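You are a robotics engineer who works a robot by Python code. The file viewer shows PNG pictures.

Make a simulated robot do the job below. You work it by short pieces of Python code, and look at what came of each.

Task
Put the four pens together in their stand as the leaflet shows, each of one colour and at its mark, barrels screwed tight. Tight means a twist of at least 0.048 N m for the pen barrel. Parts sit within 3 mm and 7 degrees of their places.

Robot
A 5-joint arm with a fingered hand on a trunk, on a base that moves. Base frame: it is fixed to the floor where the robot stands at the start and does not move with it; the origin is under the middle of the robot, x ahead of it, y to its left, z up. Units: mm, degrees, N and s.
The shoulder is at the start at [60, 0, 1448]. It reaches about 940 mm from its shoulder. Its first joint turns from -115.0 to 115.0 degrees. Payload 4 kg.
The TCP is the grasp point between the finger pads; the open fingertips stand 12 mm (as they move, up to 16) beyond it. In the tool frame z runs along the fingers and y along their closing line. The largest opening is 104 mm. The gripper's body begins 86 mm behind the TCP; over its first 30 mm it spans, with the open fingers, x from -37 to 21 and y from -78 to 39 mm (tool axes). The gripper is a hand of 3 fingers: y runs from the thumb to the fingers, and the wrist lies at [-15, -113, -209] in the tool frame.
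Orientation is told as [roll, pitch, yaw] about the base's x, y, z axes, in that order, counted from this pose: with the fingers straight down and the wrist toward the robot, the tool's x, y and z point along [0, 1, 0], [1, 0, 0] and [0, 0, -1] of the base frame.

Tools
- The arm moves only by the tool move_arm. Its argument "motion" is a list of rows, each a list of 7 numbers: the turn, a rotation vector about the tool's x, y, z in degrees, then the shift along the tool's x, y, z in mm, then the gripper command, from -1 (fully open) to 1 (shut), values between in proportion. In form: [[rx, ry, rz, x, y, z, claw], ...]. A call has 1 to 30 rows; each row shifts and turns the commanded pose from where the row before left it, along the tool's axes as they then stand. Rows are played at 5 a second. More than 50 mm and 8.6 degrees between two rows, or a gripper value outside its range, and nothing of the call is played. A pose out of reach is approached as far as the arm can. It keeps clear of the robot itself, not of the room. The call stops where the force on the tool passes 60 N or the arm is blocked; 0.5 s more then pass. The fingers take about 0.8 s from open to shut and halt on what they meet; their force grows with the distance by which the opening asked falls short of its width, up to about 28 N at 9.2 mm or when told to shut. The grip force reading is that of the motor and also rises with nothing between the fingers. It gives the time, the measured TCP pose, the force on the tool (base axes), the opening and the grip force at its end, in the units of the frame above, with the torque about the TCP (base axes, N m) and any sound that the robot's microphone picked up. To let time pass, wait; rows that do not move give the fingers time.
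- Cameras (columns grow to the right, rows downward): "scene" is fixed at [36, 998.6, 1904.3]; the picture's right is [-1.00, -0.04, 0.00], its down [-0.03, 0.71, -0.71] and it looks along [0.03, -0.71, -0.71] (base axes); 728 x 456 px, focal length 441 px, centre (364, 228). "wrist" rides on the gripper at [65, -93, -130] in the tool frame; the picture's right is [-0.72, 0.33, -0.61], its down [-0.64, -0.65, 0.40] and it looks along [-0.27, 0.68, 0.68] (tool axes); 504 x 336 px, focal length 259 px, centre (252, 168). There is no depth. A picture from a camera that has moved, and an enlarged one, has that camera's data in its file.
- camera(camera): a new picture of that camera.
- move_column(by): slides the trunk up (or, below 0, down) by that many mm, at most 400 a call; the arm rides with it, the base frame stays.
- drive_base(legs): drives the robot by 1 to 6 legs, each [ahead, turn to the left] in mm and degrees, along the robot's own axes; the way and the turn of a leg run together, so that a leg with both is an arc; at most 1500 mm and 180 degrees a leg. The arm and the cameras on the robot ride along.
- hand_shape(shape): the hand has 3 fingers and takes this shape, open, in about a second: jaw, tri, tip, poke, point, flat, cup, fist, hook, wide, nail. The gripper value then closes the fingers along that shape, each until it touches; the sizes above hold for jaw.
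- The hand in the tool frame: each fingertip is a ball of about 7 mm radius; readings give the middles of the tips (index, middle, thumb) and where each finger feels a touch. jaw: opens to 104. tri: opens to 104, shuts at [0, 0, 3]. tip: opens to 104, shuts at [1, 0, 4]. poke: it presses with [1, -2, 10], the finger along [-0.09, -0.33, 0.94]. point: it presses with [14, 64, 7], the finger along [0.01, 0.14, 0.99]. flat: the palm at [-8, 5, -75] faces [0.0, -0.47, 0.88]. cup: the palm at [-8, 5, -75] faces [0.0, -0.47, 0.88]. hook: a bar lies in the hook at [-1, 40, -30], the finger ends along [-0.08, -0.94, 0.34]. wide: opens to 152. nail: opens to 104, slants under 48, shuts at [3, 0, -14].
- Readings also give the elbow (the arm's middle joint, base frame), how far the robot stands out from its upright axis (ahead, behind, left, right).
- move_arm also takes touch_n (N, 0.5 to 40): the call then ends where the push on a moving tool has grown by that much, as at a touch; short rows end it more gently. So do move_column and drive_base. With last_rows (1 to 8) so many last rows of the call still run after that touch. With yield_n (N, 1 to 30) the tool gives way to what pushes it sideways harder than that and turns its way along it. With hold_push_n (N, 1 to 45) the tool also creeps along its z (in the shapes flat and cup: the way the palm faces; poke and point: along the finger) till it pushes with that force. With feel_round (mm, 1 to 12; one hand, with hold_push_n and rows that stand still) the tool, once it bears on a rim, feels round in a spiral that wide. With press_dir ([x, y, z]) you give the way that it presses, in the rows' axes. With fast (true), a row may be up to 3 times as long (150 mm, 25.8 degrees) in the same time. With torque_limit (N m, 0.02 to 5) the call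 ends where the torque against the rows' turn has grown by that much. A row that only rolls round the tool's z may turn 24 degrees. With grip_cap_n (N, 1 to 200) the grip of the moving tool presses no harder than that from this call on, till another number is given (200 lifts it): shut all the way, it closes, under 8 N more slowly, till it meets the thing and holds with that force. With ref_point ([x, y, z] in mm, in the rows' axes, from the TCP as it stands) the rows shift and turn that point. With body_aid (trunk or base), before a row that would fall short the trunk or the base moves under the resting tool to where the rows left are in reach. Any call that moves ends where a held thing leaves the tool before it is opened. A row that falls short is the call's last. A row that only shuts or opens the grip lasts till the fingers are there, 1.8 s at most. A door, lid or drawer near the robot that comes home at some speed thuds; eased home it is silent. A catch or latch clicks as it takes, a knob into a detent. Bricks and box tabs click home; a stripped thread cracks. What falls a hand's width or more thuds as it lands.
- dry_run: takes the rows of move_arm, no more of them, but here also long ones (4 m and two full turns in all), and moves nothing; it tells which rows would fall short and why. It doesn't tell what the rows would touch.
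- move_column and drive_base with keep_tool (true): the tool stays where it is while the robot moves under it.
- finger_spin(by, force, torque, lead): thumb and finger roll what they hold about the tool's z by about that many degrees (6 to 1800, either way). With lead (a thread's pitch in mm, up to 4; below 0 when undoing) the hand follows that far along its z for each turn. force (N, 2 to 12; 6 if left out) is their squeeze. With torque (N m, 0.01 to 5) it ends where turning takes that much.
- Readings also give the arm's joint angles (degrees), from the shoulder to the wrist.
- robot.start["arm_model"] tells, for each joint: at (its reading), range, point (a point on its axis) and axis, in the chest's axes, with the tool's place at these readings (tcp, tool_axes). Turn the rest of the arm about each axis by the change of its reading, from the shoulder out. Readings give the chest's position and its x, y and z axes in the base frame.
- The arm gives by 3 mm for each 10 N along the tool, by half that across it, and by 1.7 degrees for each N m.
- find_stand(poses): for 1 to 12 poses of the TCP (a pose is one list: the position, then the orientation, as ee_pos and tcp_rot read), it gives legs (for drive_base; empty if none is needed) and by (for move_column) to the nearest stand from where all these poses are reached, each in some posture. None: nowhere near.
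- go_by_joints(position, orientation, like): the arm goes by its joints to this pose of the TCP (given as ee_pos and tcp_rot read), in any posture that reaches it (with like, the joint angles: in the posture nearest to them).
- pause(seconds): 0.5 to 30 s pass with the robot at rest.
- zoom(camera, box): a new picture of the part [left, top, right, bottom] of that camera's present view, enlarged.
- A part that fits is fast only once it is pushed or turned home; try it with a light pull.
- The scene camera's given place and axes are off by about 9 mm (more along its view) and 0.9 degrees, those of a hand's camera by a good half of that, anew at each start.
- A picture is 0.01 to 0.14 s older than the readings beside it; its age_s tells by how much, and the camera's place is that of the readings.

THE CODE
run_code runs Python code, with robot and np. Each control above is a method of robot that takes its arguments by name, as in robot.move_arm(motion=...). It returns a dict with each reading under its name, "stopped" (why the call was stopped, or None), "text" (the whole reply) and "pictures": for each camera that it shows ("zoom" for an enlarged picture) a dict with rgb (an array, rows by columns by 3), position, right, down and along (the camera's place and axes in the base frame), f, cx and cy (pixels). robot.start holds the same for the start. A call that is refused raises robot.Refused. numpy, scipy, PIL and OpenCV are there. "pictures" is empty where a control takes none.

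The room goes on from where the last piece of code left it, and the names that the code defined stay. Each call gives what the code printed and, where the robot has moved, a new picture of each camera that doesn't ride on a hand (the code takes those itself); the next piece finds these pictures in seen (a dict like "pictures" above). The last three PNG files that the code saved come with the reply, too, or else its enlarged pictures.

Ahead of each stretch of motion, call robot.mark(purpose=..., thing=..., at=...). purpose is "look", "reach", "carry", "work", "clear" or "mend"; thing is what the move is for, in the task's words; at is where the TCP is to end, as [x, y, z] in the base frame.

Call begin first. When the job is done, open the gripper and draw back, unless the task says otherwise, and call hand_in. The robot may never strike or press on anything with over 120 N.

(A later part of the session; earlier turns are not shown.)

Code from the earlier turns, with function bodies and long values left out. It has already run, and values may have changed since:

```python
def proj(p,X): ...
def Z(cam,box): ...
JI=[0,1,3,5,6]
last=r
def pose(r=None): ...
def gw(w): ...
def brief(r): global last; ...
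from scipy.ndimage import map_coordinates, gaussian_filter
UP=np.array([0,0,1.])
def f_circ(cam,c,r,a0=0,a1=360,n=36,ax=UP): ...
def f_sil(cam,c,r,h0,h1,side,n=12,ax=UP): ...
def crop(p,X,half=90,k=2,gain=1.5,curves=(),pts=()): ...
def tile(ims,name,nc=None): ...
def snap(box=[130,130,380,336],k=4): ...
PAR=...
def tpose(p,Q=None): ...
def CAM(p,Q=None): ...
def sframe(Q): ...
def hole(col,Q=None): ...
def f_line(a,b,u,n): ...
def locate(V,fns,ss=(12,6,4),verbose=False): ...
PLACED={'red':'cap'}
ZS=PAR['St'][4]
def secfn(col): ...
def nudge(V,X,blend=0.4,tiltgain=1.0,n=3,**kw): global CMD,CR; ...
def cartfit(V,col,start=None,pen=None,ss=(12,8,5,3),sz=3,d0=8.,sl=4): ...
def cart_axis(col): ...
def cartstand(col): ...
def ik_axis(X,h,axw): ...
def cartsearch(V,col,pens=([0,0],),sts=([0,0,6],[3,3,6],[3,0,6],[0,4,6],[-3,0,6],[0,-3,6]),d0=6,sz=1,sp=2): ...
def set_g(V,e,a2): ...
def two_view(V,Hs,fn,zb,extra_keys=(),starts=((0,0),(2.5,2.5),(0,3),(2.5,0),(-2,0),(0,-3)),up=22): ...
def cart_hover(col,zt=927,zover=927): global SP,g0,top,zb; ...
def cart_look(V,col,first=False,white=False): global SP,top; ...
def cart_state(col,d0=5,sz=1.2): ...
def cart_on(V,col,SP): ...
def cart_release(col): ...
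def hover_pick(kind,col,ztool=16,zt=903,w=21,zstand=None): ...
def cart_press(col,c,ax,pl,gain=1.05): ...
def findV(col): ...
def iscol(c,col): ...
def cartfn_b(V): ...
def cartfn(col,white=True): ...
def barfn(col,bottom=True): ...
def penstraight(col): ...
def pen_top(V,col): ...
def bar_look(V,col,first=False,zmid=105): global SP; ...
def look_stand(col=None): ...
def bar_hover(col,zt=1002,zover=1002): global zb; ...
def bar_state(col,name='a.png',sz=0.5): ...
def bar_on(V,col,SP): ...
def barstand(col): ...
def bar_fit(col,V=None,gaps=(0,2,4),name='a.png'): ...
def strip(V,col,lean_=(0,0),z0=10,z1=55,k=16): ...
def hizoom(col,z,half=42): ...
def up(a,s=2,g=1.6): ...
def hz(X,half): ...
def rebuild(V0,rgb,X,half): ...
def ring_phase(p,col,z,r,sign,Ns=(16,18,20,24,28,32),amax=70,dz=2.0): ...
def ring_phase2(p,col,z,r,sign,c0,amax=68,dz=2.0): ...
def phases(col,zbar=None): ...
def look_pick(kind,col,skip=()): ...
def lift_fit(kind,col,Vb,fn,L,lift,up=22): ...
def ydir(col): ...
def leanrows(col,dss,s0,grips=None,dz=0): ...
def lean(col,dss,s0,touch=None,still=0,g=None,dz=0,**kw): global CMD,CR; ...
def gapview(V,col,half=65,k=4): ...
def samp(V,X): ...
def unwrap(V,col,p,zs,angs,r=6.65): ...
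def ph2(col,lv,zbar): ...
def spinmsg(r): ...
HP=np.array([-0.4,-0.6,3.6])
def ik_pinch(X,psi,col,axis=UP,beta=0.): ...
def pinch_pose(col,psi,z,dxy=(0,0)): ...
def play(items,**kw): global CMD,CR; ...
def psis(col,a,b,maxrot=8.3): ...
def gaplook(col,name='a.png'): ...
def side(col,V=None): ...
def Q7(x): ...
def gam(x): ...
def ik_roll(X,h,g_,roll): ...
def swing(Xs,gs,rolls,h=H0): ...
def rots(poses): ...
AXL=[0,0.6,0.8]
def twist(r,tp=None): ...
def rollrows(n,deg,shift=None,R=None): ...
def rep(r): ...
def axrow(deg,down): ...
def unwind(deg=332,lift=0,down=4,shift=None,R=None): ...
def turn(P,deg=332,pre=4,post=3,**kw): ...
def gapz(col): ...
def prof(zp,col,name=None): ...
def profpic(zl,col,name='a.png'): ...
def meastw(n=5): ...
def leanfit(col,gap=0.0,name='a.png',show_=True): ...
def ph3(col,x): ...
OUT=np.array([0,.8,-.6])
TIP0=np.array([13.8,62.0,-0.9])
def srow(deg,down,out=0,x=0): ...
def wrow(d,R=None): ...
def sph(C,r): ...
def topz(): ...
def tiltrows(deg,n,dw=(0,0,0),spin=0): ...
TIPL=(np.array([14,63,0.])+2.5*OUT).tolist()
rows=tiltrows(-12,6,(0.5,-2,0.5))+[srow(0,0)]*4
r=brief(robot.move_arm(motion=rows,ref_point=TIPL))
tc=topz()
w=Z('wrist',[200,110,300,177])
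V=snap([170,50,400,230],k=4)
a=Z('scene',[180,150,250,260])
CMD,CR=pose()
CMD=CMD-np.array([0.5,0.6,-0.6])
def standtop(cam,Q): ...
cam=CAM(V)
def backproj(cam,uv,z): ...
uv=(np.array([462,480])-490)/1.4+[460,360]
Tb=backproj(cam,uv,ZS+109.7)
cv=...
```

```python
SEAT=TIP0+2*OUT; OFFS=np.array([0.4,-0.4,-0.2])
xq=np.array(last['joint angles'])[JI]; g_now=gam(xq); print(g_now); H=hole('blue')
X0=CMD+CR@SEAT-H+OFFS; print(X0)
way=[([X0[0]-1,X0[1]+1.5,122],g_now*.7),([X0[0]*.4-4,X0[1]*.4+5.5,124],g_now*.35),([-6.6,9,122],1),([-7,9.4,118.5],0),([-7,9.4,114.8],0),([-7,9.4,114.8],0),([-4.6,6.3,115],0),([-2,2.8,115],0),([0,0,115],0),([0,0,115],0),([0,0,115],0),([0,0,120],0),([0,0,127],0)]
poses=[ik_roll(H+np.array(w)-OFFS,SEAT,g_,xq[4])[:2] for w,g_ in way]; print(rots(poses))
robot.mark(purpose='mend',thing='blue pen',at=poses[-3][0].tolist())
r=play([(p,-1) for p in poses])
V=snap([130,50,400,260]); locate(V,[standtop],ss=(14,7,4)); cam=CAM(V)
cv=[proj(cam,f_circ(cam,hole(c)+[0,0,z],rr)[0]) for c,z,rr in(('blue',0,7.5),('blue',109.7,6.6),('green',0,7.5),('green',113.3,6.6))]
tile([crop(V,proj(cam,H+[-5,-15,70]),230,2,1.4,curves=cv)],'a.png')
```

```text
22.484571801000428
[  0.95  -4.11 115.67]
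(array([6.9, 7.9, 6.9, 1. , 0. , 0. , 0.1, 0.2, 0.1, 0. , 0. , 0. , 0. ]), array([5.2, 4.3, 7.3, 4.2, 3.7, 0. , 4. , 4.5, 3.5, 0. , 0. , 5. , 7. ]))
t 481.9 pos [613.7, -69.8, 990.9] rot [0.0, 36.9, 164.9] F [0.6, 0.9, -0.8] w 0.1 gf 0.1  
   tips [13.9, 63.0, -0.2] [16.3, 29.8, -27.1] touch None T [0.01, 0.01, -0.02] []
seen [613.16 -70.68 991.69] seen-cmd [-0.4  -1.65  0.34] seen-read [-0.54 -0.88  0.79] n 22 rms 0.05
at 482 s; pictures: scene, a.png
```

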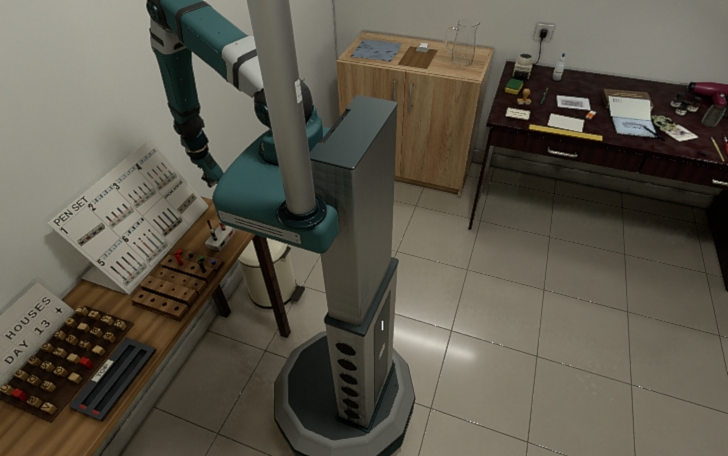

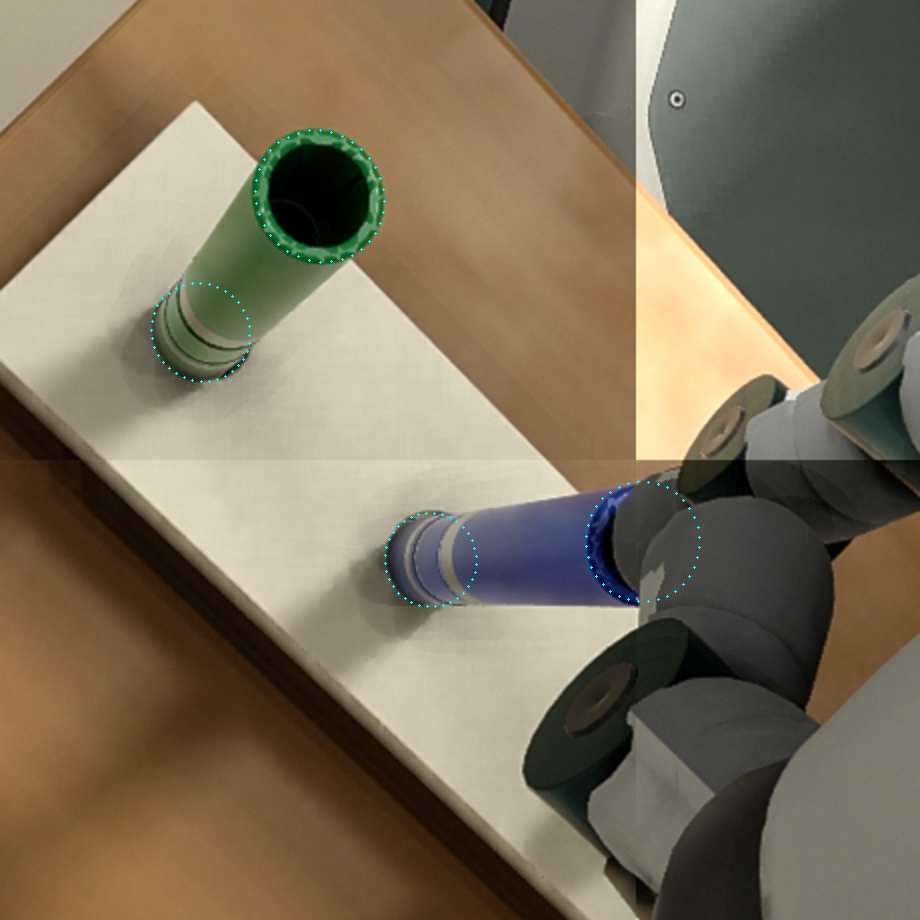

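```python
OFFS=np.array([0.0,-0.9,-0.2]); SEAT=TIP0+3*OUT; TIPL=SEAT.tolist()
def go_seat(col,roll0,ztop=113.3,zclear=127,lift=0):
    H=hole(col); X0=CMD+CR@SEAT; X1=H+[0,0,zclear]-OFFS; n=max(int(np.ceil(abs(roll0+165)/23.5)),3); u=np.arange(1,n+1)/n; s=u*u*(3-2*u)
    poses=[]
    if lift: poses=[ik_roll(X0+[0,0,lift*k],SEAT,0,roll0)[:2] for k in(.55,1)]; X0=X0+[0,0,lift]
    poses+=[ik_roll(np.r_[X0[:2]+(X1-X0)[:2]*a,X0[2]+(X1-X0)[2]*min(1,b*4)],SEAT,0,roll0+(-165-roll0)*b)[:2] for a,b in zip(s,u)]
    poses+=[ik_roll(H+[0,0,z]-OFFS,SEAT,0,-165)[:2] for z in(ztop+11,ztop+6.5,ztop+2.5)]; print(rots(poses)[0].max())
    robot.mark(purpose='reach',thing=f'{col} pen barrel',at=poses[-1][0].tolist())
    r=play([(p,-1) for p in poses],fast=True); rep(r); return r
def gapratio(col,zs_list=None):
    z=gapz(col); profpic([z],col,'b.png'); tile([up(z['rgb'],1.5,1.6)],'a.png'); return z
COL='green'
r=go_seat('green',xq[4])
robot.mark(purpose='work',thing='green pen barrel',at=CMD.tolist())
r=turn(14,deg=333,pre=3,post=0)
zg1=gapratio('green')
```

```text
24.5
t 485.8 pos [583.7, -153.5, 981.5] rot [0.1, 36.4, 120.9] F [-0.2, -0.3, 5.6] w 95.9 gf 0.0  
   tips [14.6, 60.9, 1.1] [16.3, 29.8, -27.1] touch [[14.1, 64.3, 1.9], None, None] T [0.22, 0.22, 0.01] []
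   tip [14.6 60.9  1.1] over hole [  1.71  -2.68 116.95] roll -165.1 meanF None T [0.22, 0.22, 0.01] twist -0.008 -0.008 touch [14.1, 64.3, 1.9] []
t 490.8 pos [499.5, -87.4, 979.9] rot [-0.3, 35.7, -45.5] F [0.0, 0.0, 11.5] w 95.9 gf 0.0  
   tip [13.6 61.8  0.3] over hole [ -0.39   3.29 115.99] roll -5.8 meanF None T [-0.33, -0.53, 0.06] twist 0.060 0.060 touch [14.1, 65.3, 1.0] []
t 495.2 pos [598.4, -131.1, 981.5] rot [-0.2, 36.6, 148.1] F [-0.2, -1.1, 11.2] w 0.0 gf 0.1  
   tip [14.3 63.3 -0.6] over hole [  2.81   0.59 116.66] roll 168.5 meanF None T [0.15, 0.57, 0.03] twist -0.029 -0.029 touch [14.9, 65.8, 0.6] []
rise [16.16 23.56 41.72 43.64] fall [19.2  22.28 24.84 39.48 42.8  50.44]
at 495 s; pictures: scene, b.png, a.png
```

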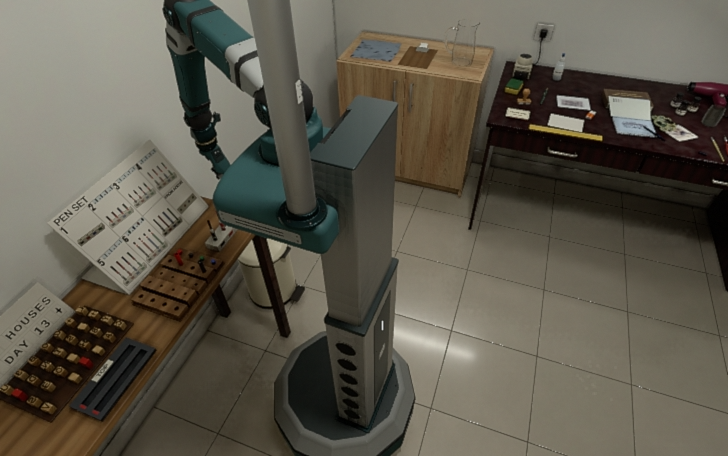

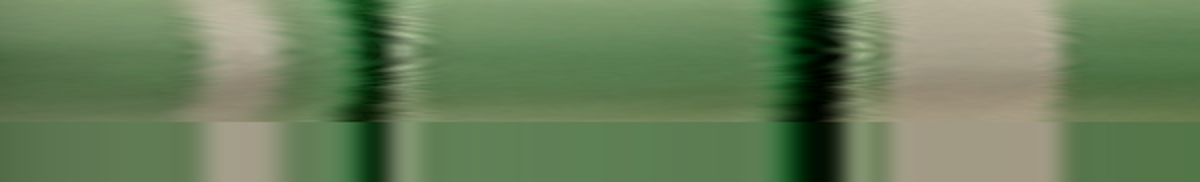

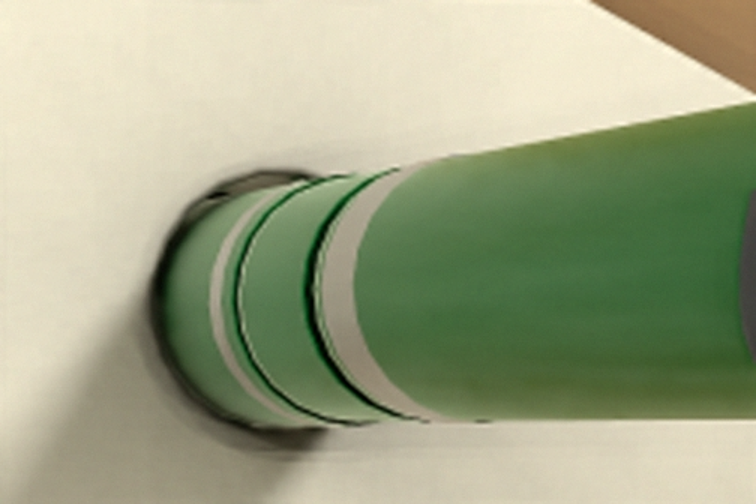

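```python
def centre_shift(r):
    p,R=pose(r); d=hole(COL)-(p+R@SEAT+[0,-1.2,0]); d[2]=0; return d,R
def again(P=14,deg=334,gain=0.6):
    d,R=centre_shift(last); print('   recentre',d*gain)
    unwind(deg,lift=12,down=9.5,shift=d*gain,R=R); return turn(P,deg=deg,pre=2,post=0)
r=again(); zg2=gapz('green'); r=again(); zg3=gapz('green'); profpic([zg1,zg2,zg3],'green','b.png')
```

```text
recentre [-0.75 -0.56  0.  ]
t 499.2 pos [585.7, -150.7, 979.9] rot [0.1, 36.5, 122.0] F [0.4, 0.0, 7.1] w 96.1 gf 0.0  
   tip [13.8 59.7  1.1] over hole [  4.29  -1.05 115.98] roll -166.2 meanF None T [0.21, 0.27, 0.03] twist 0.043 0.043 touch [13.7, 64.1, 1.8] []
t 504.3 pos [502.0, -82.9, 979.8] rot [0.1, 35.5, -53.5] F [-1.1, -1.1, 11.7] w 96.1 gf 0.0  
   tip [13.7 63.9 -1.3] over hole [ -0.2   -0.38 116.23] roll 2.6 meanF None T [-0.4, -0.49, -0.01] twist 0.074 0.074 touch [12.9, 68.0, -0.2] []
t 508.6 pos [595.4, -130.7, 979.2] rot [-0.3, 36.3, 147.7] F [-0.8, 0.9, 11.4] w 96.1 gf 0.0  
   tip [13.  62.9 -1.1] over hole [  0.47   2.53 115.25] roll 168.8 meanF None T [0.23, 0.59, 0.01] twist 0.042 0.042 touch [12.3, 65.8, 1.6] []
   recentre [ 1.07 -1.08  0.  ]
t 512.6 pos [586.4, -153.8, 980.4] rot [0.1, 36.5, 121.9] F [-0.3, 0.8, 5.7] w 96.1 gf 0.0  
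   tip [14.1 59.9  0.8] over hole [  4.61  -3.96 116.6 ] roll -166.2 meanF None T [0.18, 0.24, 0.02] twist 0.040 0.040 touch [14.0, 64.7, 1.8] []
t 517.6 pos [504.5, -82.3, 978.4] rot [0.3, 35.6, -53.3] F [-0.2, 0.0, 11.0] w 0.1 gf 0.1  
   tip [12.9 62.7  0. ] over hole [  0.72   1.31 114.41] roll 2.5 meanF None T [-0.39, -0.46, 0.0] twist 0.007 0.007 touch [13.9, 65.3, 2.1] []
t 521.9 pos [595.7, -131.9, 978.5] rot [-0.2, 35.9, 147.8] F [0.4, -0.7, 13.4] w 0.1 gf 0.1  
   tip [12.7 63.8 -0.2] over hole [  0.51   1.75 113.67] roll 168.6 meanF None T [0.17, 0.66, 0.02] twist -0.009 -0.009 touch [14.1, 65.2, 2.2] []
rise [16.16 23.56 41.72 43.64] fall [19.2  22.28 24.84 39.48 42.8  50.44]
rise [ 8.48 19.28 26.92 44.52 46.48] fall [22.48 25.56 28.2  43.2  45.6  53.52]
rise [ 8.52 20.44 28.24 45.76 47.68] fall [23.64 26.88 29.48 44.68 46.76 55.04]
at 522 s; pictures: scene, b.png
```

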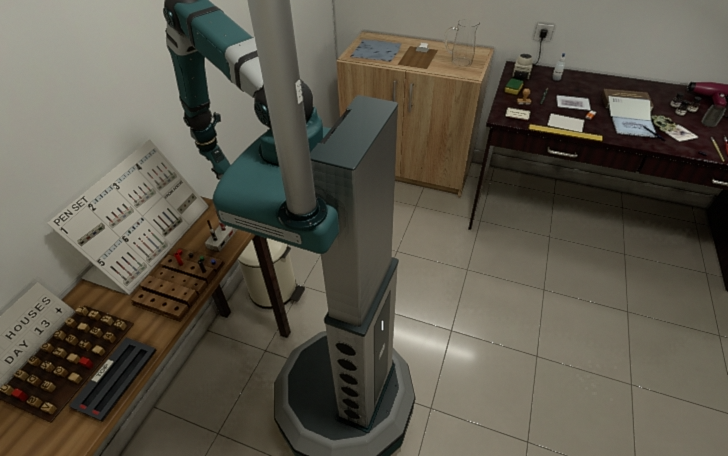

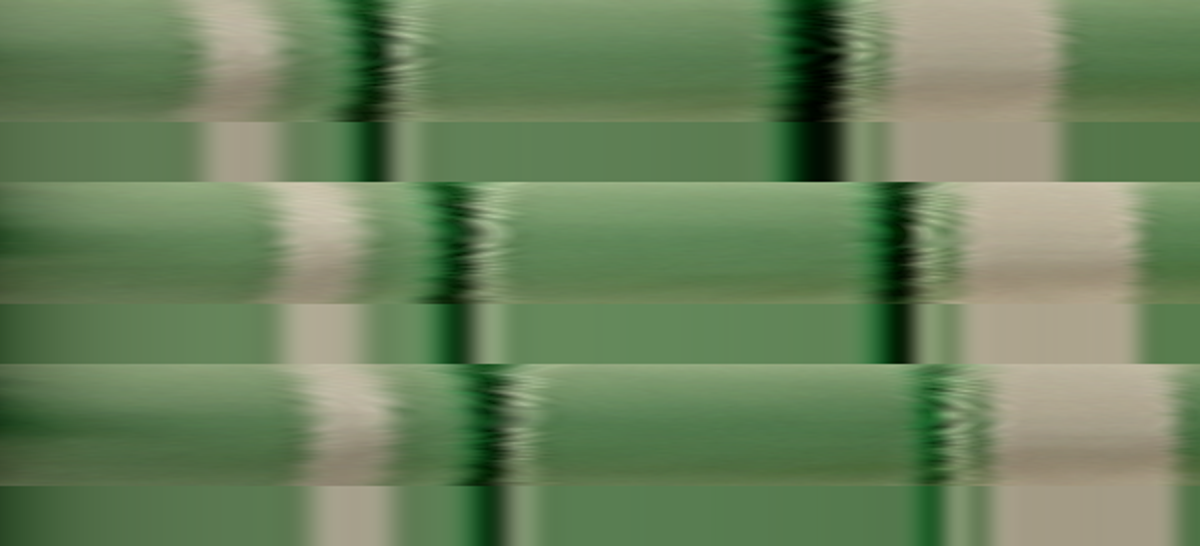

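```python
def ph4(col,zp=None,gap=0.0,reps=2):
    """facet phases of cap band, section ring, barrel band; each ring self-centred"""
    out={}
    for _ in range(reps):
      z=hz(hole(col)+[0,0,30],12)
      ch=gaussian_filter(z['rgb'][...,1 if col in('red',) else 0].astype(float),.7)
      zs_,A0=prof(z,col); lum=A0[15:46].mean((0,))[:,1 if col=='red' else 0]; g=gaussian_filter(lum,6,order=1)
      bt=zs_[zs_>34][np.argmin(g[zs_>34])]; m=(zs_<bt-24)&(zs_>bt-40); cb=zs_[m][np.argmax(g[m]*(np.interp(zs_[m]+3,zs_,-g)>0.2))] if m.any() else 13
      for lab,h,h0,r_,sg in(('cap',13.2,cb,6.9,-1),('sec',20.6,cb+(bt-cb)*7.5/32,6.6,-1),('bar',34.4+PAR['bd'][1]+gap,bt,6.6,1)):
        c0=hole(col)+[0,0,h0]; ray=c0-z['position']; d=-ray.copy(); d[2]=0; d/=np.linalg.norm(d); cc=z['position']+(c0+d*6.6-z['position'])*((ZS+h-z['position'][2])/ray[2])-d*r_
        b=np.arctan2(d[1],d[0]); a=np.radians(np.arange(-62,62,.5)); A_=a+b; e_=np.cross(UP,d)
        for wd in(0.0,):
          best=None
          for o in np.arange(-3,3.1,.15):
            rs=np.arange(-.45,.45,.015); X=cc+o*e_+np.stack([(r_+rs)*np.cos(A_)[:,None],(r_+rs)*np.sin(A_)[:,None],0*rs+0*A_[:,None]],-1); uv=proj(z,X.reshape(-1,3)).reshape(len(A_),len(rs),2)
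            gg=gaussian_filter(map_coordinates(ch,[uv[...,1]-.5,uv[...,0]-.5],order=1),(0,2.5),order=(0,1))*sg; s=gg.mean(0).max()
            if best is None or s>best[0]: best=(s,gg,rs)
        _,gg,rs=best; i0=gg.mean(0).argmax(); wgt=np.exp(-((rs-rs[i0])/.3)**2); e=rs[(gg*wgt).argmax(1)]; M=np.stack([a**n for n in range(6)],1); w=np.ones(len(a))
        for _ in range(5): co=np.linalg.lstsq(M*w[:,None],e*w,rcond=None)[0]; res=e-M@co; w=1/np.sqrt(1+(res/.05)**2)
        out.setdefault(lab,[]).append((np.clip(res,-.07,.07)*np.exp(-24j*A_)).mean()*2)
    F={k:np.mean(v) for k,v in out.items()}; ph={k:(-np.angle(v)/24*57.3)%15 for k,v in F.items()}
    print(col,' | '.join('%s a%.3f ph %.1f'%(k,abs(F[k]),ph[k]) for k in F),'  sec-cap %.1f bar-cap %.1f bar-sec %.1f'%((ph['sec']-ph['cap'])%15,(ph['bar']-ph['cap'])%15,(ph['bar']-ph['sec'])%15)); return z
za=ph4('blue'); zb_=ph4('green'); tile([up(za['rgb'],1.4,1.6),up(zb_['rgb'],1.4,1.6)],'a.png')
```

```text
blue cap a0.017 ph 7.1 | sec a0.010 ph 9.4 | bar a0.003 ph 0.2   sec-cap 2.3 bar-cap 8.0 bar-sec 5.7
green cap a0.015 ph 3.8 | sec a0.017 ph 3.1 | bar a0.012 ph 6.8   sec-cap 14.3 bar-cap 3.0 bar-sec 3.7
at 522 s; pictures: a.png
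```

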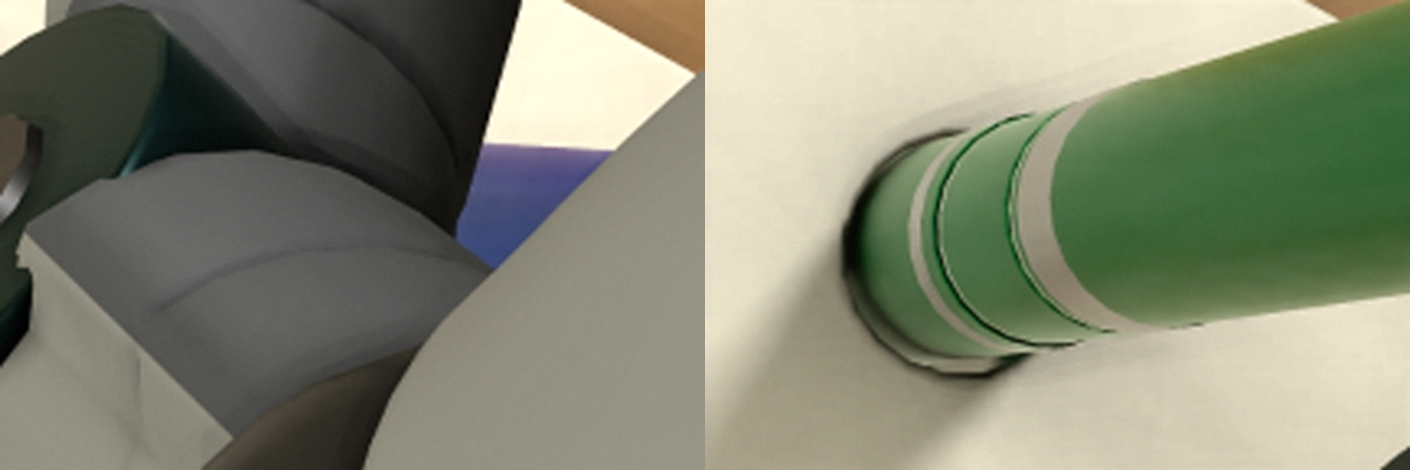

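```python
ROW=np.array([0.31,0.95,0]); ROW/=np.linalg.norm(ROW)
def leanmove(steps,dirv,P=15,still=4):
    r=brief(robot.move_arm(motion=[wrow(dirv*s) for s in steps]+[srow(0,0)]*still,hold_push_n=P,press_dir=AXL,ref_point=TIPL)); rep(r)
    F=-np.array(r['mean force'])@dirv; print('   side force %.2f'%F); return r,F
robot.mark(purpose='work',thing='green pen barrel',at=(pose()[0]+ROW*13).tolist())
d,R=centre_shift(last); unwind(60,lift=12,down=10,shift=d*.6,R=R)
r,F=leanmove([3,3,2.5,2,1.2,.8],ROW)
```

```text
t 524.1 pos [587.3, -79.5, 979.3] rot [0.4, 37.1, -151.8] F [0.7, -0.8, 8.8] w 96.0 gf 0.2  
   tip [14.1 59.9  0.7] over hole [  7.57   2.47 115.14] roll 107.9 meanF None T [-0.31, 0.31, 0.06] twist 0.008 0.008 touch [14.7, 62.3, 3.0] []
t 526.5 pos [590.6, -68.7, 978.9] rot [0.5, 37.1, -151.7] F [1.1, 0.0, 16.1] w 0.3 gf 0.1  
   tip [13.1 61.5  1.3] over hole [  9.64  13.65 113.31] roll 109.2 meanF [0.37, 0.26, 14.92] T [-0.53, 0.52, -0.02] twist -0.058 -0.023 touch [13.9, 64.8, 2.6] []
   side force -0.36
at 527 s; pictures: scene
```

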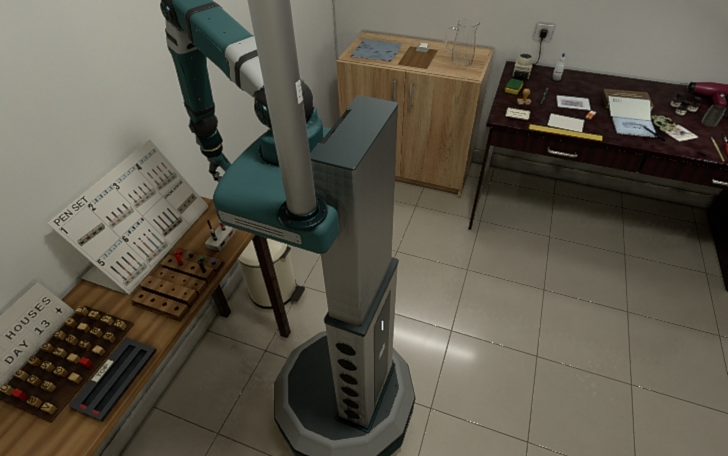

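```python
r,F=leanmove([1,.8,.7],ROW)
V=snap([190,80,340,215]); V['fns']=[]; PAR['e%d'%V['i']]=np.zeros(6); cam=CAM(V); H=hole('green')
tile([crop(V,proj(cam,H+[3,6,60]),150,2.6,1.4,curves=[proj(cam,f_circ(cam,H,7.5)[0]),proj(cam,f_circ(cam,H+ROW*14+[0,0,110],6.6)[0])])],'a.png')
```

```text
t 528.2 pos [591.4, -64.3, 978.9] rot [0.3, 37.1, -151.7] F [0.6, -0.9, 14.4] w 0.3 gf 0.0  
   tip [14.3 62.6 -1.1] over hole [  8.98  15.91 114.53] roll 109.6 meanF [0.46, -0.1, 14.9] T [-0.5, 0.53, 0.02] twist -0.036 -0.001 touch [13.1, 66.8, 0.0] []
   side force -0.05
at 528 s; pictures: scene, a.png
```

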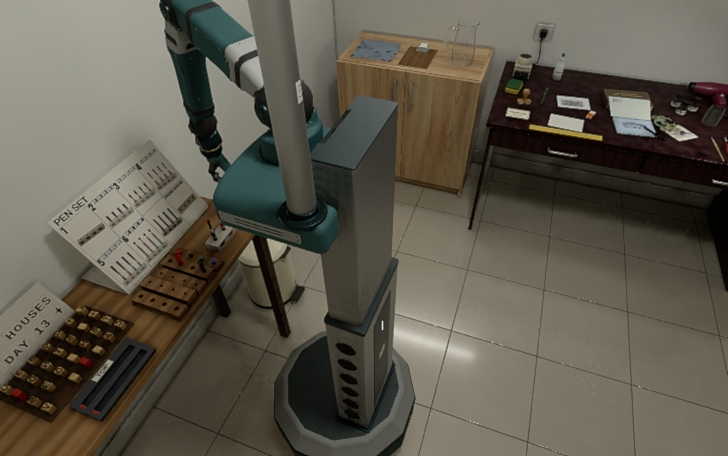

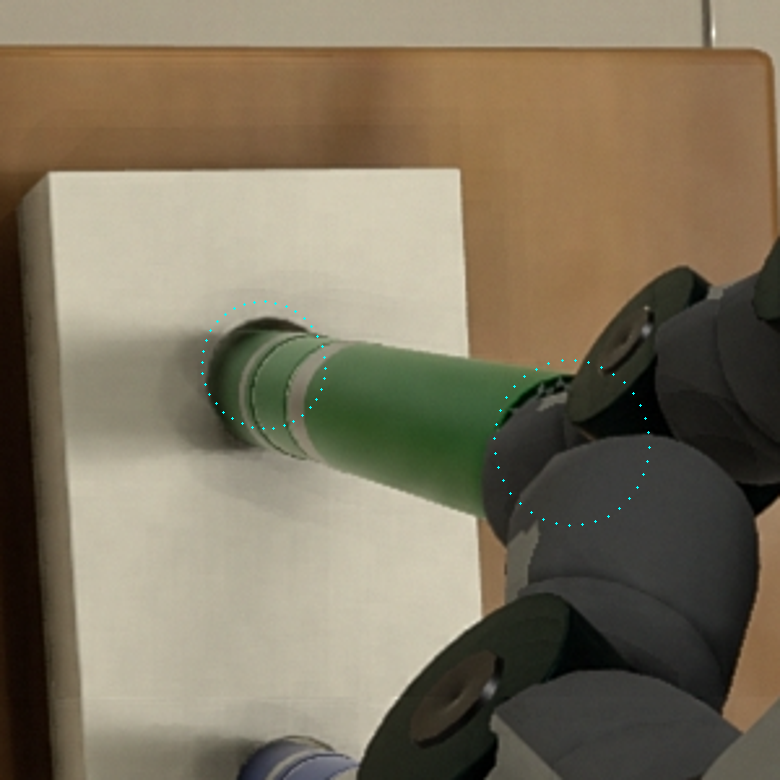

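```python
r,F=leanmove([1,.8,.7],ROW)
```

```text
t 530.0 pos [591.0, -63.0, 980.5] rot [0.4, 37.0, -151.6] F [0.3, -1.0, 13.8] w 96.0 gf 0.0  
   tip [14.1 62.2  0.2] over hole [  9.45  17.8  115.44] roll 109.9 meanF [0.49, -0.7, 14.42] T [-0.6, 0.55, 0.07] twist 0.022 0.027 touch [15.1, 67.2, 0.8] []
   side force 0.51
at 530 s; pictures: scene
```

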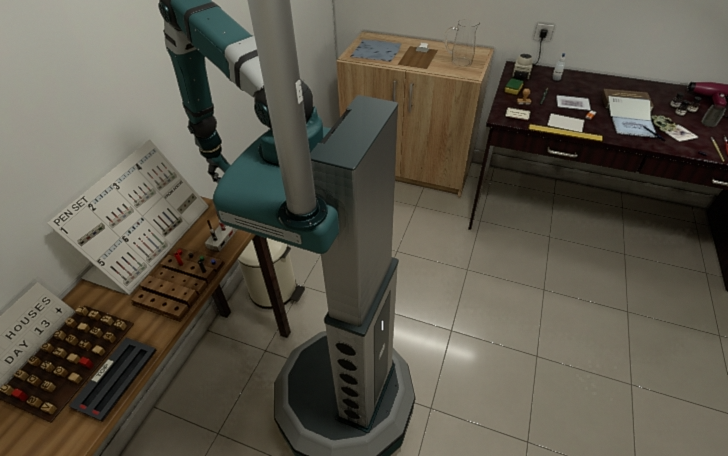

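```python
V=snap([215,120,300,180],k=12); V['fns']=[]; PAR['e%d'%V['i']]=np.zeros(6); cam=CAM(V)
sh=np.array([-0.3,-2.0,0]); cam['position']=cam['position']+sh
def penwire(cam,H,foot,top):
    ax=(top-foot)/np.linalg.norm(top-foot); cv=[proj(cam,f_circ(cam,H,7.5)[0])]
    for s in(1,-1): cv.append(proj(cam,f_sil(cam,foot,6.6,24,128,s,30,ax)[0]))
    cv.append(proj(cam,f_circ(cam,foot+ax*(56+PAR['bd'][1]),6.6,-70,70,14,ax)[0])); return cv
tile([crop(V,np.array([400,380]),330,1.6,1.6,curves=penwire(cam,H,H-ROW*.9+[0,0,-21.3],H+ROW*15.5+[1,0,109.5]))],'a.png')
```

```text
at 530 s; pictures: a.png
```

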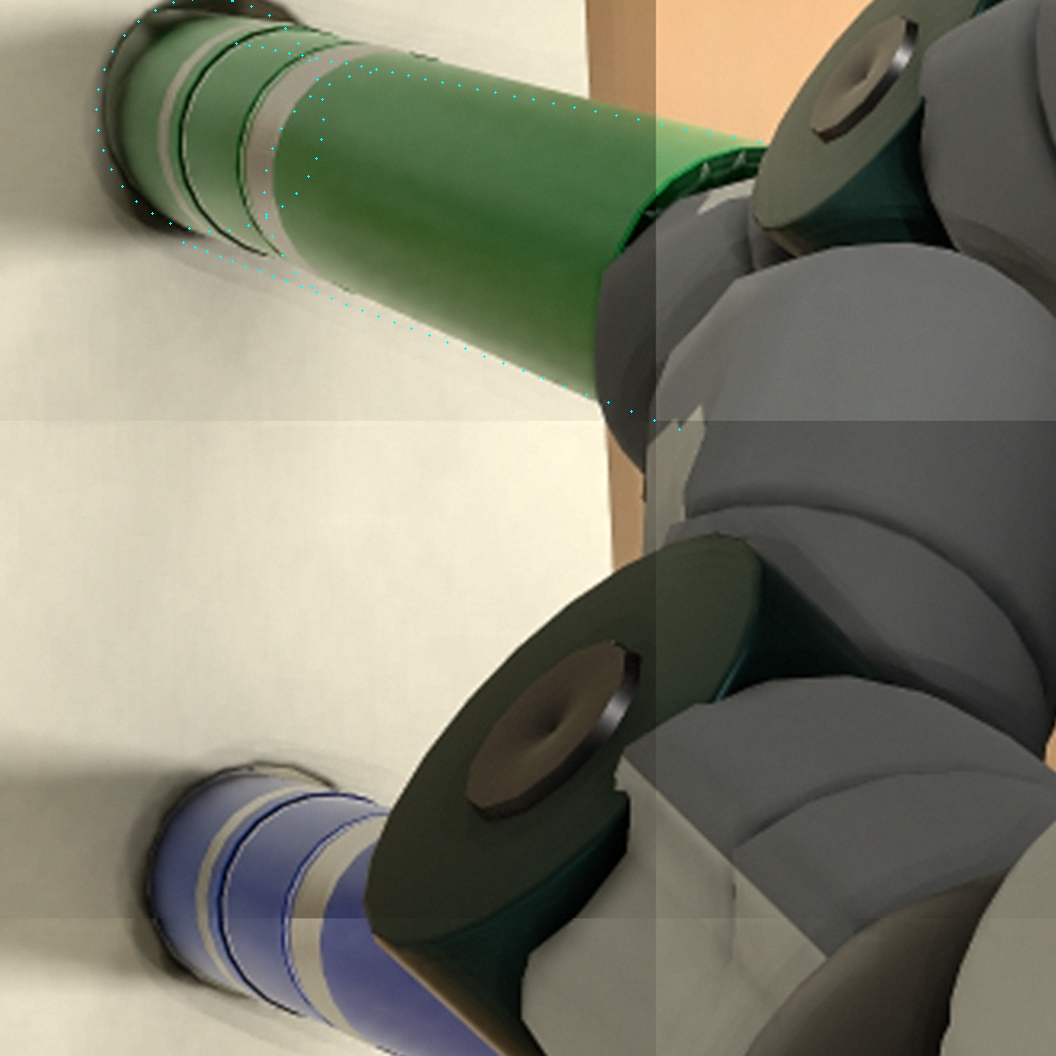

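```python
rows=[wrow(ROW*1.25)]*2+[srow(0,0)]+[srow(8,0)]*4+[srow(0,0)]*4
r=brief(robot.move_arm(motion=rows,hold_push_n=18,press_dir=AXL,ref_point=TIPL)); rep(r); print('side',-np.array(r['mean force'])@ROW)
V=snap([190,80,340,215]); V['fns']=[]; PAR['e%d'%V['i']]=np.zeros(6); cam=CAM(V)
tile([crop(V,proj(cam,H+[3,6,60]),150,2.6,1.4,curves=[proj(cam,f_circ(cam,H,7.5)[0]),proj(cam,f_circ(cam,H+ROW*18+[0,0,110],6.6)[0])])],'a.png')
ph4('green');
```

```text
t 532.4 pos [605.0, -88.2, 976.7] rot [-0.2, 36.7, 175.6] F [0.3, -0.6, 18.0] w 96.0 gf 0.1  
   tip [14.1 62.2  0.2] over hole [  9.73  18.36 111.78] roll 143.3 meanF [0.37, -1.21, 17.92] T [-0.27, 0.93, 0.07] twist 0.037 0.005 touch [14.3, 66.2, 0.5] []
side 1.0355251214664294
green cap a0.008 ph 11.1 | sec a0.021 ph 9.7 | bar a0.035 ph 14.2   sec-cap 13.6 bar-cap 3.1 bar-sec 4.5
at 532 s; pictures: scene, a.png
```

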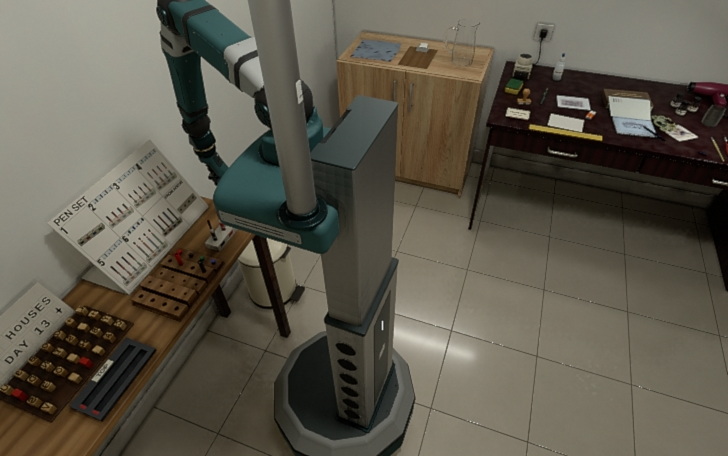

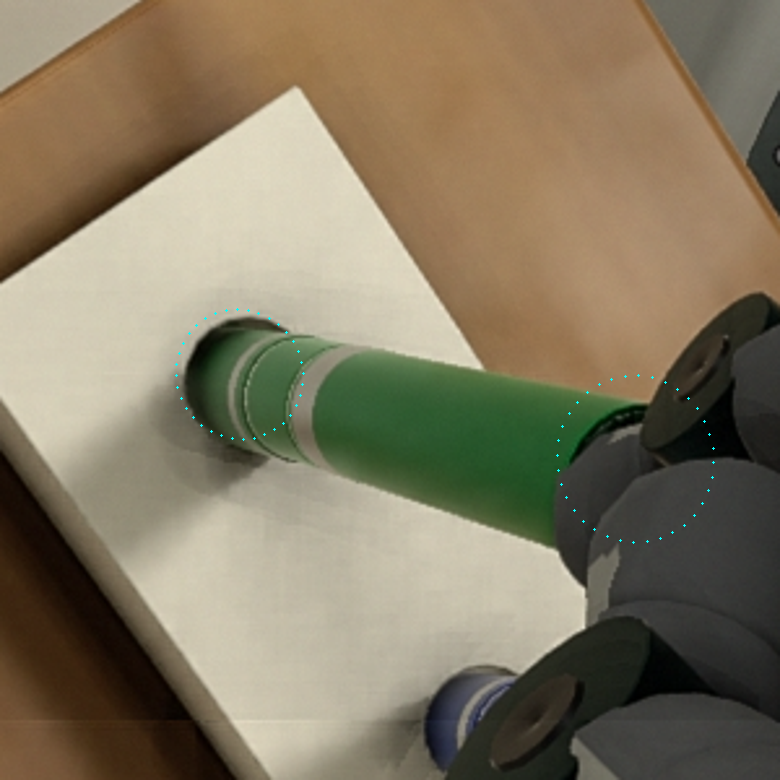

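```python
r=brief(robot.move_arm(motion=[srow(7,0)]*3,hold_push_n=18,press_dir=AXL,ref_point=TIPL,torque_limit=0.06)); rep(r)
```

```text
t 533.6 pos [604.9, -106.6, 977.5] rot [-0.2, 36.3, 155.0] F [0.3, -1.5, 15.1] w 96.0 gf 0.0  
   tip [12.7 61.3  0.9] over hole [ 10.65  19.34 112.91] roll 163.9 meanF None T [0.0, 0.68, 0.05] twist -0.022 -0.022 touch [14.3, 64.5, 3.2] []
at 534 s; pictures: scene
```

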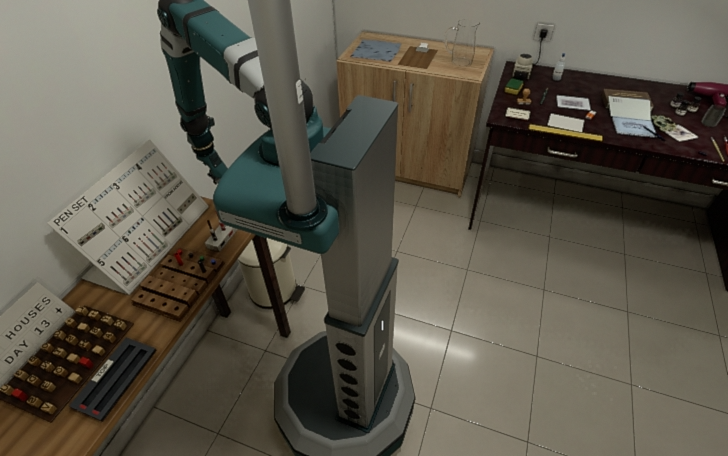

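```python
V=snap([190,80,340,215]); V['fns']=[]; PAR['e%d'%V['i']]=np.zeros(6); cam=CAM(V)
tile([crop(V,proj(cam,H+[3,6,60]),150,2.6,1.4,curves=[proj(cam,f_circ(cam,H,7.5)[0]),proj(cam,f_circ(cam,H+ROW*18+[0,0,110],6.6)[0])])],'a.png')
ph4('green',reps=3);
```

```text
green cap a0.003 ph 10.9 | sec a0.003 ph 12.2 | bar a0.017 ph 14.0   sec-cap 1.3 bar-cap 3.0 bar-sec 1.8
at 534 s; pictures: a.png
```

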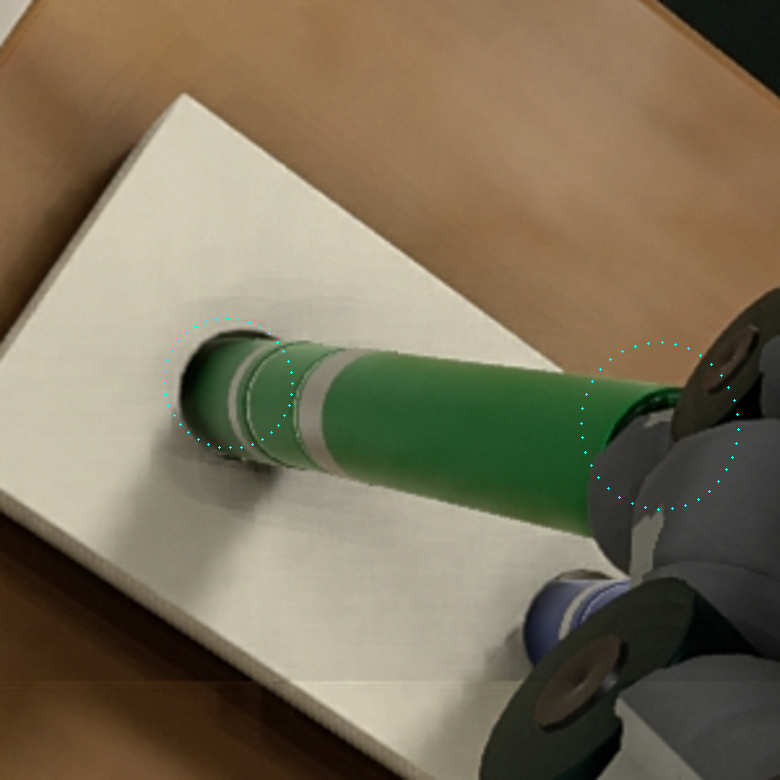

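```python
y0=last['tcp_rot'][2]
r=brief(robot.move_arm(motion=[srow(6.5,0),srow(0,0),srow(0,0)],hold_push_n=18,press_dir=AXL,ref_point=TIPL)); rep(r); print('yaw change',r['tcp_rot'][2]-y0)
V=snap([190,80,340,215]); V['fns']=[]; PAR['e%d'%V['i']]=np.zeros(6); cam=CAM(V)
zq=ph4('green',reps=3); tile([up(zq['rgb'],2,1.6)],'a.png')
```

```text
t 534.5 pos [604.5, -112.8, 976.2] rot [-0.2, 35.9, 148.8] F [-0.3, -0.9, 17.5] w 96.0 gf 0.0  
   tip [13.  61.5  0.3] over hole [ 10.71  18.59 112.32] roll 170.0 meanF [0.65, -1.98, 16.9] T [0.15, 0.86, 0.13] twist 0.081 0.042 touch [14.4, 64.6, 1.3] []
yaw change -6.199999999999989
green cap a0.009 ph 9.9 | sec a0.001 ph 8.3 | bar a0.004 ph 13.3   sec-cap 13.5 bar-cap 3.5 bar-sec 5.0
at 535 s; pictures: scene, a.png
```

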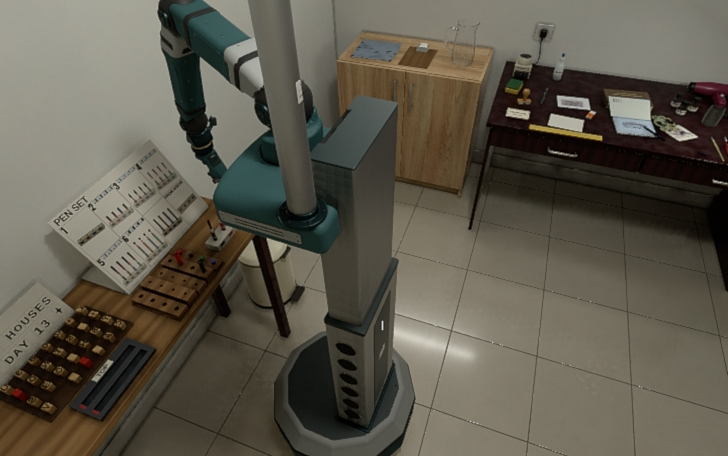

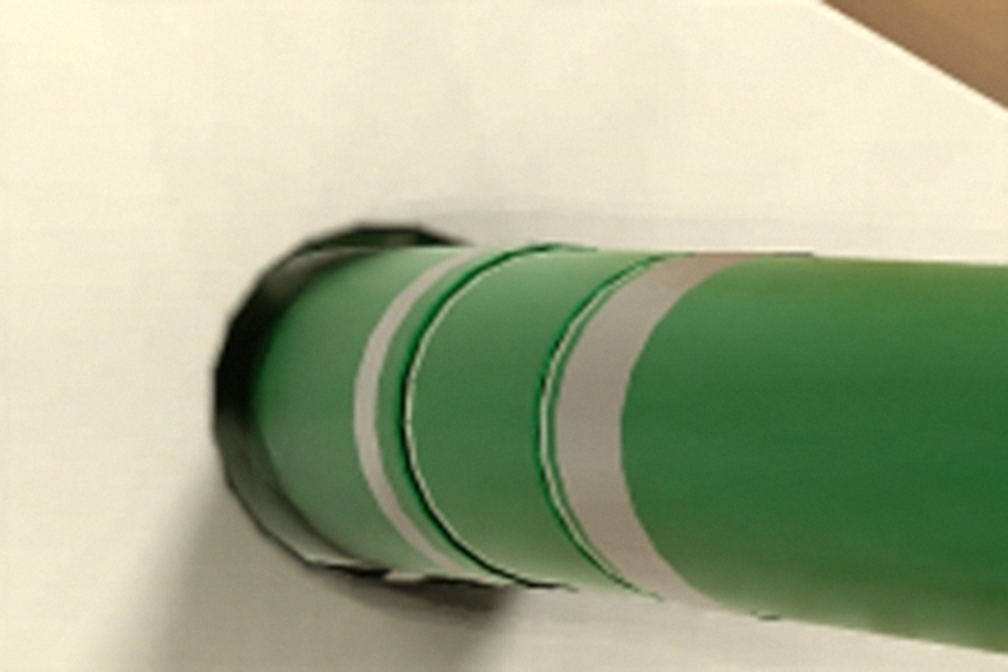

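```python
robot.mark(purpose='clear',thing='green pen barrel',at=(pose()[0]+[-8,-17,24]).tolist())
rows=[wrow([-8.5*k,-16.8*k,z]) for k,z in((.2,.5),(.3,1),(.3,1.5),(.2,1.5),(0,2))]+[wrow([0,0,8]),wrow([0,0,12])]
r=brief(robot.move_arm(motion=rows)); rep(r)
r=brief(robot.hand_shape(shape='tip')); GRIP=-1; print(r['fingertips'])
CMD,CR=pose(); CMD=CMD-np.array([0.5,0.6,-0.6])
V=snap([130,50,400,260]); locate(V,[standtop],ss=(14,7,4)); cam=CAM(V)
cv=[proj(cam,f_circ(cam,hole(c)+[0,0,z],rr)[0]) for c,z,rr in(('blue',0,7.5),('blue',109.7,6.6),('green',0,7.5),('green',109.7,6.6))]
tile([crop(V,proj(cam,hole('green')+[5,15,70]),230,2,1.4,curves=cv)],'a.png')
```

```text
t 536.4 pos [593.7, -130.2, 997.8] rot [-0.1, 37.2, 148.3] F [0.2, 0.1, -0.9] w 0.0 gf 0.1  
   tip [13.8 63.8  0. ] over hole [ -1.39   1.56 131.66] roll 168.3 meanF None T [-0.02, 0.02, 0.01] twist 0.018 0.018 touch None []
t 537.4 pos [594.0, -130.2, 997.5] rot [0.0, 37.2, 148.3] F [-0.3, -0.4, -0.2] w 98.9 gf 0.0  
[[-0.1, 58.5, 2.0], [-9.3, -5.3, -48.4], [1.3, -53.1, 2.6]]
seen [ 594.73 -129.43  997.37] seen-cmd [ 1.23  1.37 -0.73] seen-read [ 0.73  0.77 -0.13] n 19 rms 0.11
at 537 s; pictures: scene, a.png
```

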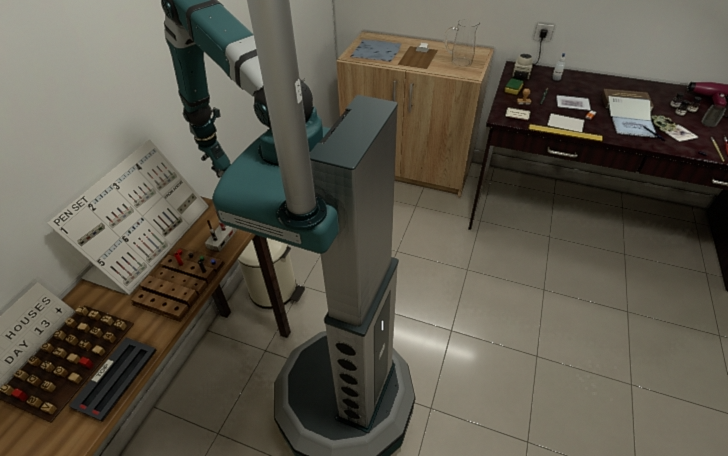

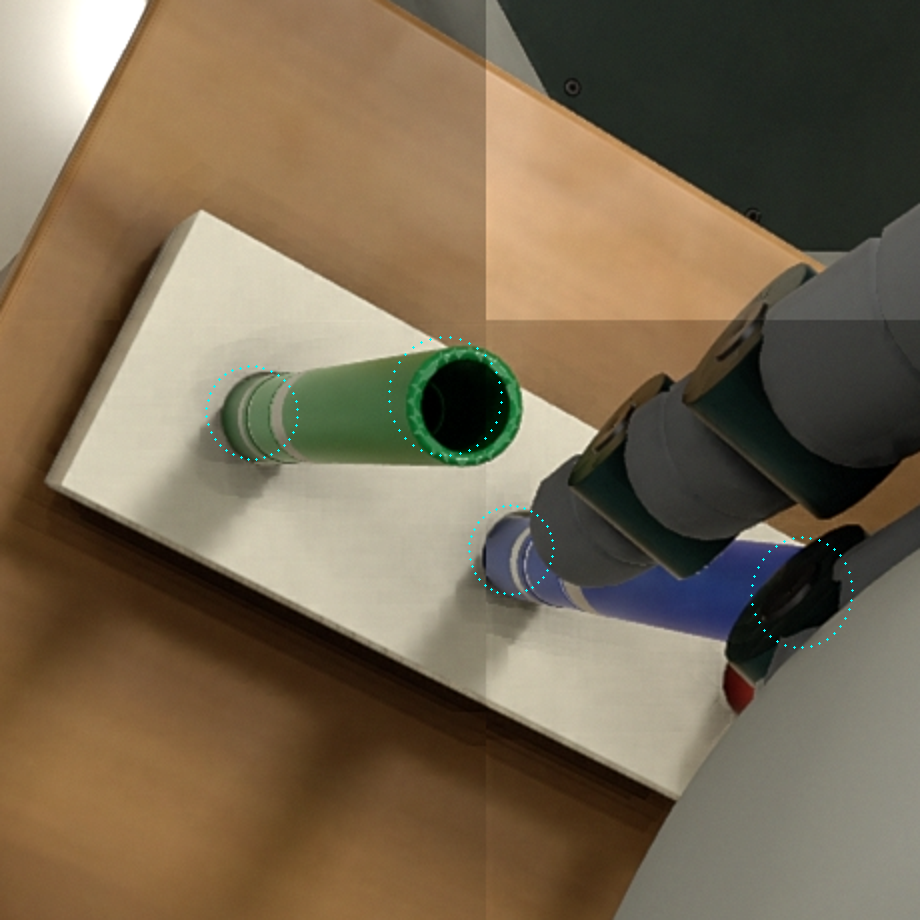

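```python
OFFS=np.array([0.5,-0.7,-0.7])
def to_vertical(pT,RT,xT,w,n=11,roll0=None,g0=0.):
    roll0=last['joint angles'][6] if roll0 is None else roll0; gT=gam(xT); u=np.arange(1,n+1)/n; s=(u*u*(3-2*u)+u)/2
    Xs=[np.r_[CMD[:2]+(pT-CMD)[:2]*a,CMD[2]+(pT-CMD)[2]*a**2] for a in s]
    poses=swing(Xs,g0+(gT-g0)*s,roll0+(xT[4]-roll0)*s); ws=104+(w-104)*np.minimum(1,s*1.4)
    low=[min((p+R@np.array([0,sg*(wi/2+7),3.5]))[2] for sg in(1,-1))-7-ZS for (p,R),wi in zip(poses,ws)]; print('max rot',rots(poses)[0].max(),'lowest tip',np.round(low))
    return play([(p,gw(wi)) for p,wi in zip(poses,ws)],fast=True)
pT,RT,xT,_=ik_pinch(hole('green')+[0,0,123]-OFFS,9,'green')
robot.mark(purpose='reach',thing='green pen barrel',at=(pT-[0,0,21]).tolist())
r=to_vertical(pT,RT,xT,22)
PLACED.update(blue='bar')
V=look_stand('green'); cam=CAM(V); t,R=tpose(V); print('pinch over hole',t+R@HP-hole('green'))
cv=[proj(cam,f_circ(cam,hole(c)+[0,0,z],rr)[0]) for c,z,rr in(('green',0,7.5),('green',109.7,6.6))]
tile([crop(V,proj(cam,hole('green')+[0,0,70]),230,1.6,1.4,curves=cv)],'a.png')
```

```text
max rot 20.1 lowest tip [126. 126. 128. 130. 133. 135. 134. 131. 126. 121. 117.]
t 540.1 pos [546.0, -114.6, 954.1] rot [-5.9, 0.4, -40.4] F [1.1, -0.1, -0.8] w 22.5 gf 0.2  
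   tips [0.9, 16.7, 2.6] [0.4, -17.8, 2.8] touch None T [0.03, -0.01, 0.03] []
seen [ 546.05 -116.02  953.63] seen-cmd [ 0.98 -0.12 -1.15] seen-read [ 0.05 -1.42 -0.47] n 47 rms 0.40
pinch over hole [  0.48   0.61 122.55]
at 540 s; pictures: scene, a.png
```

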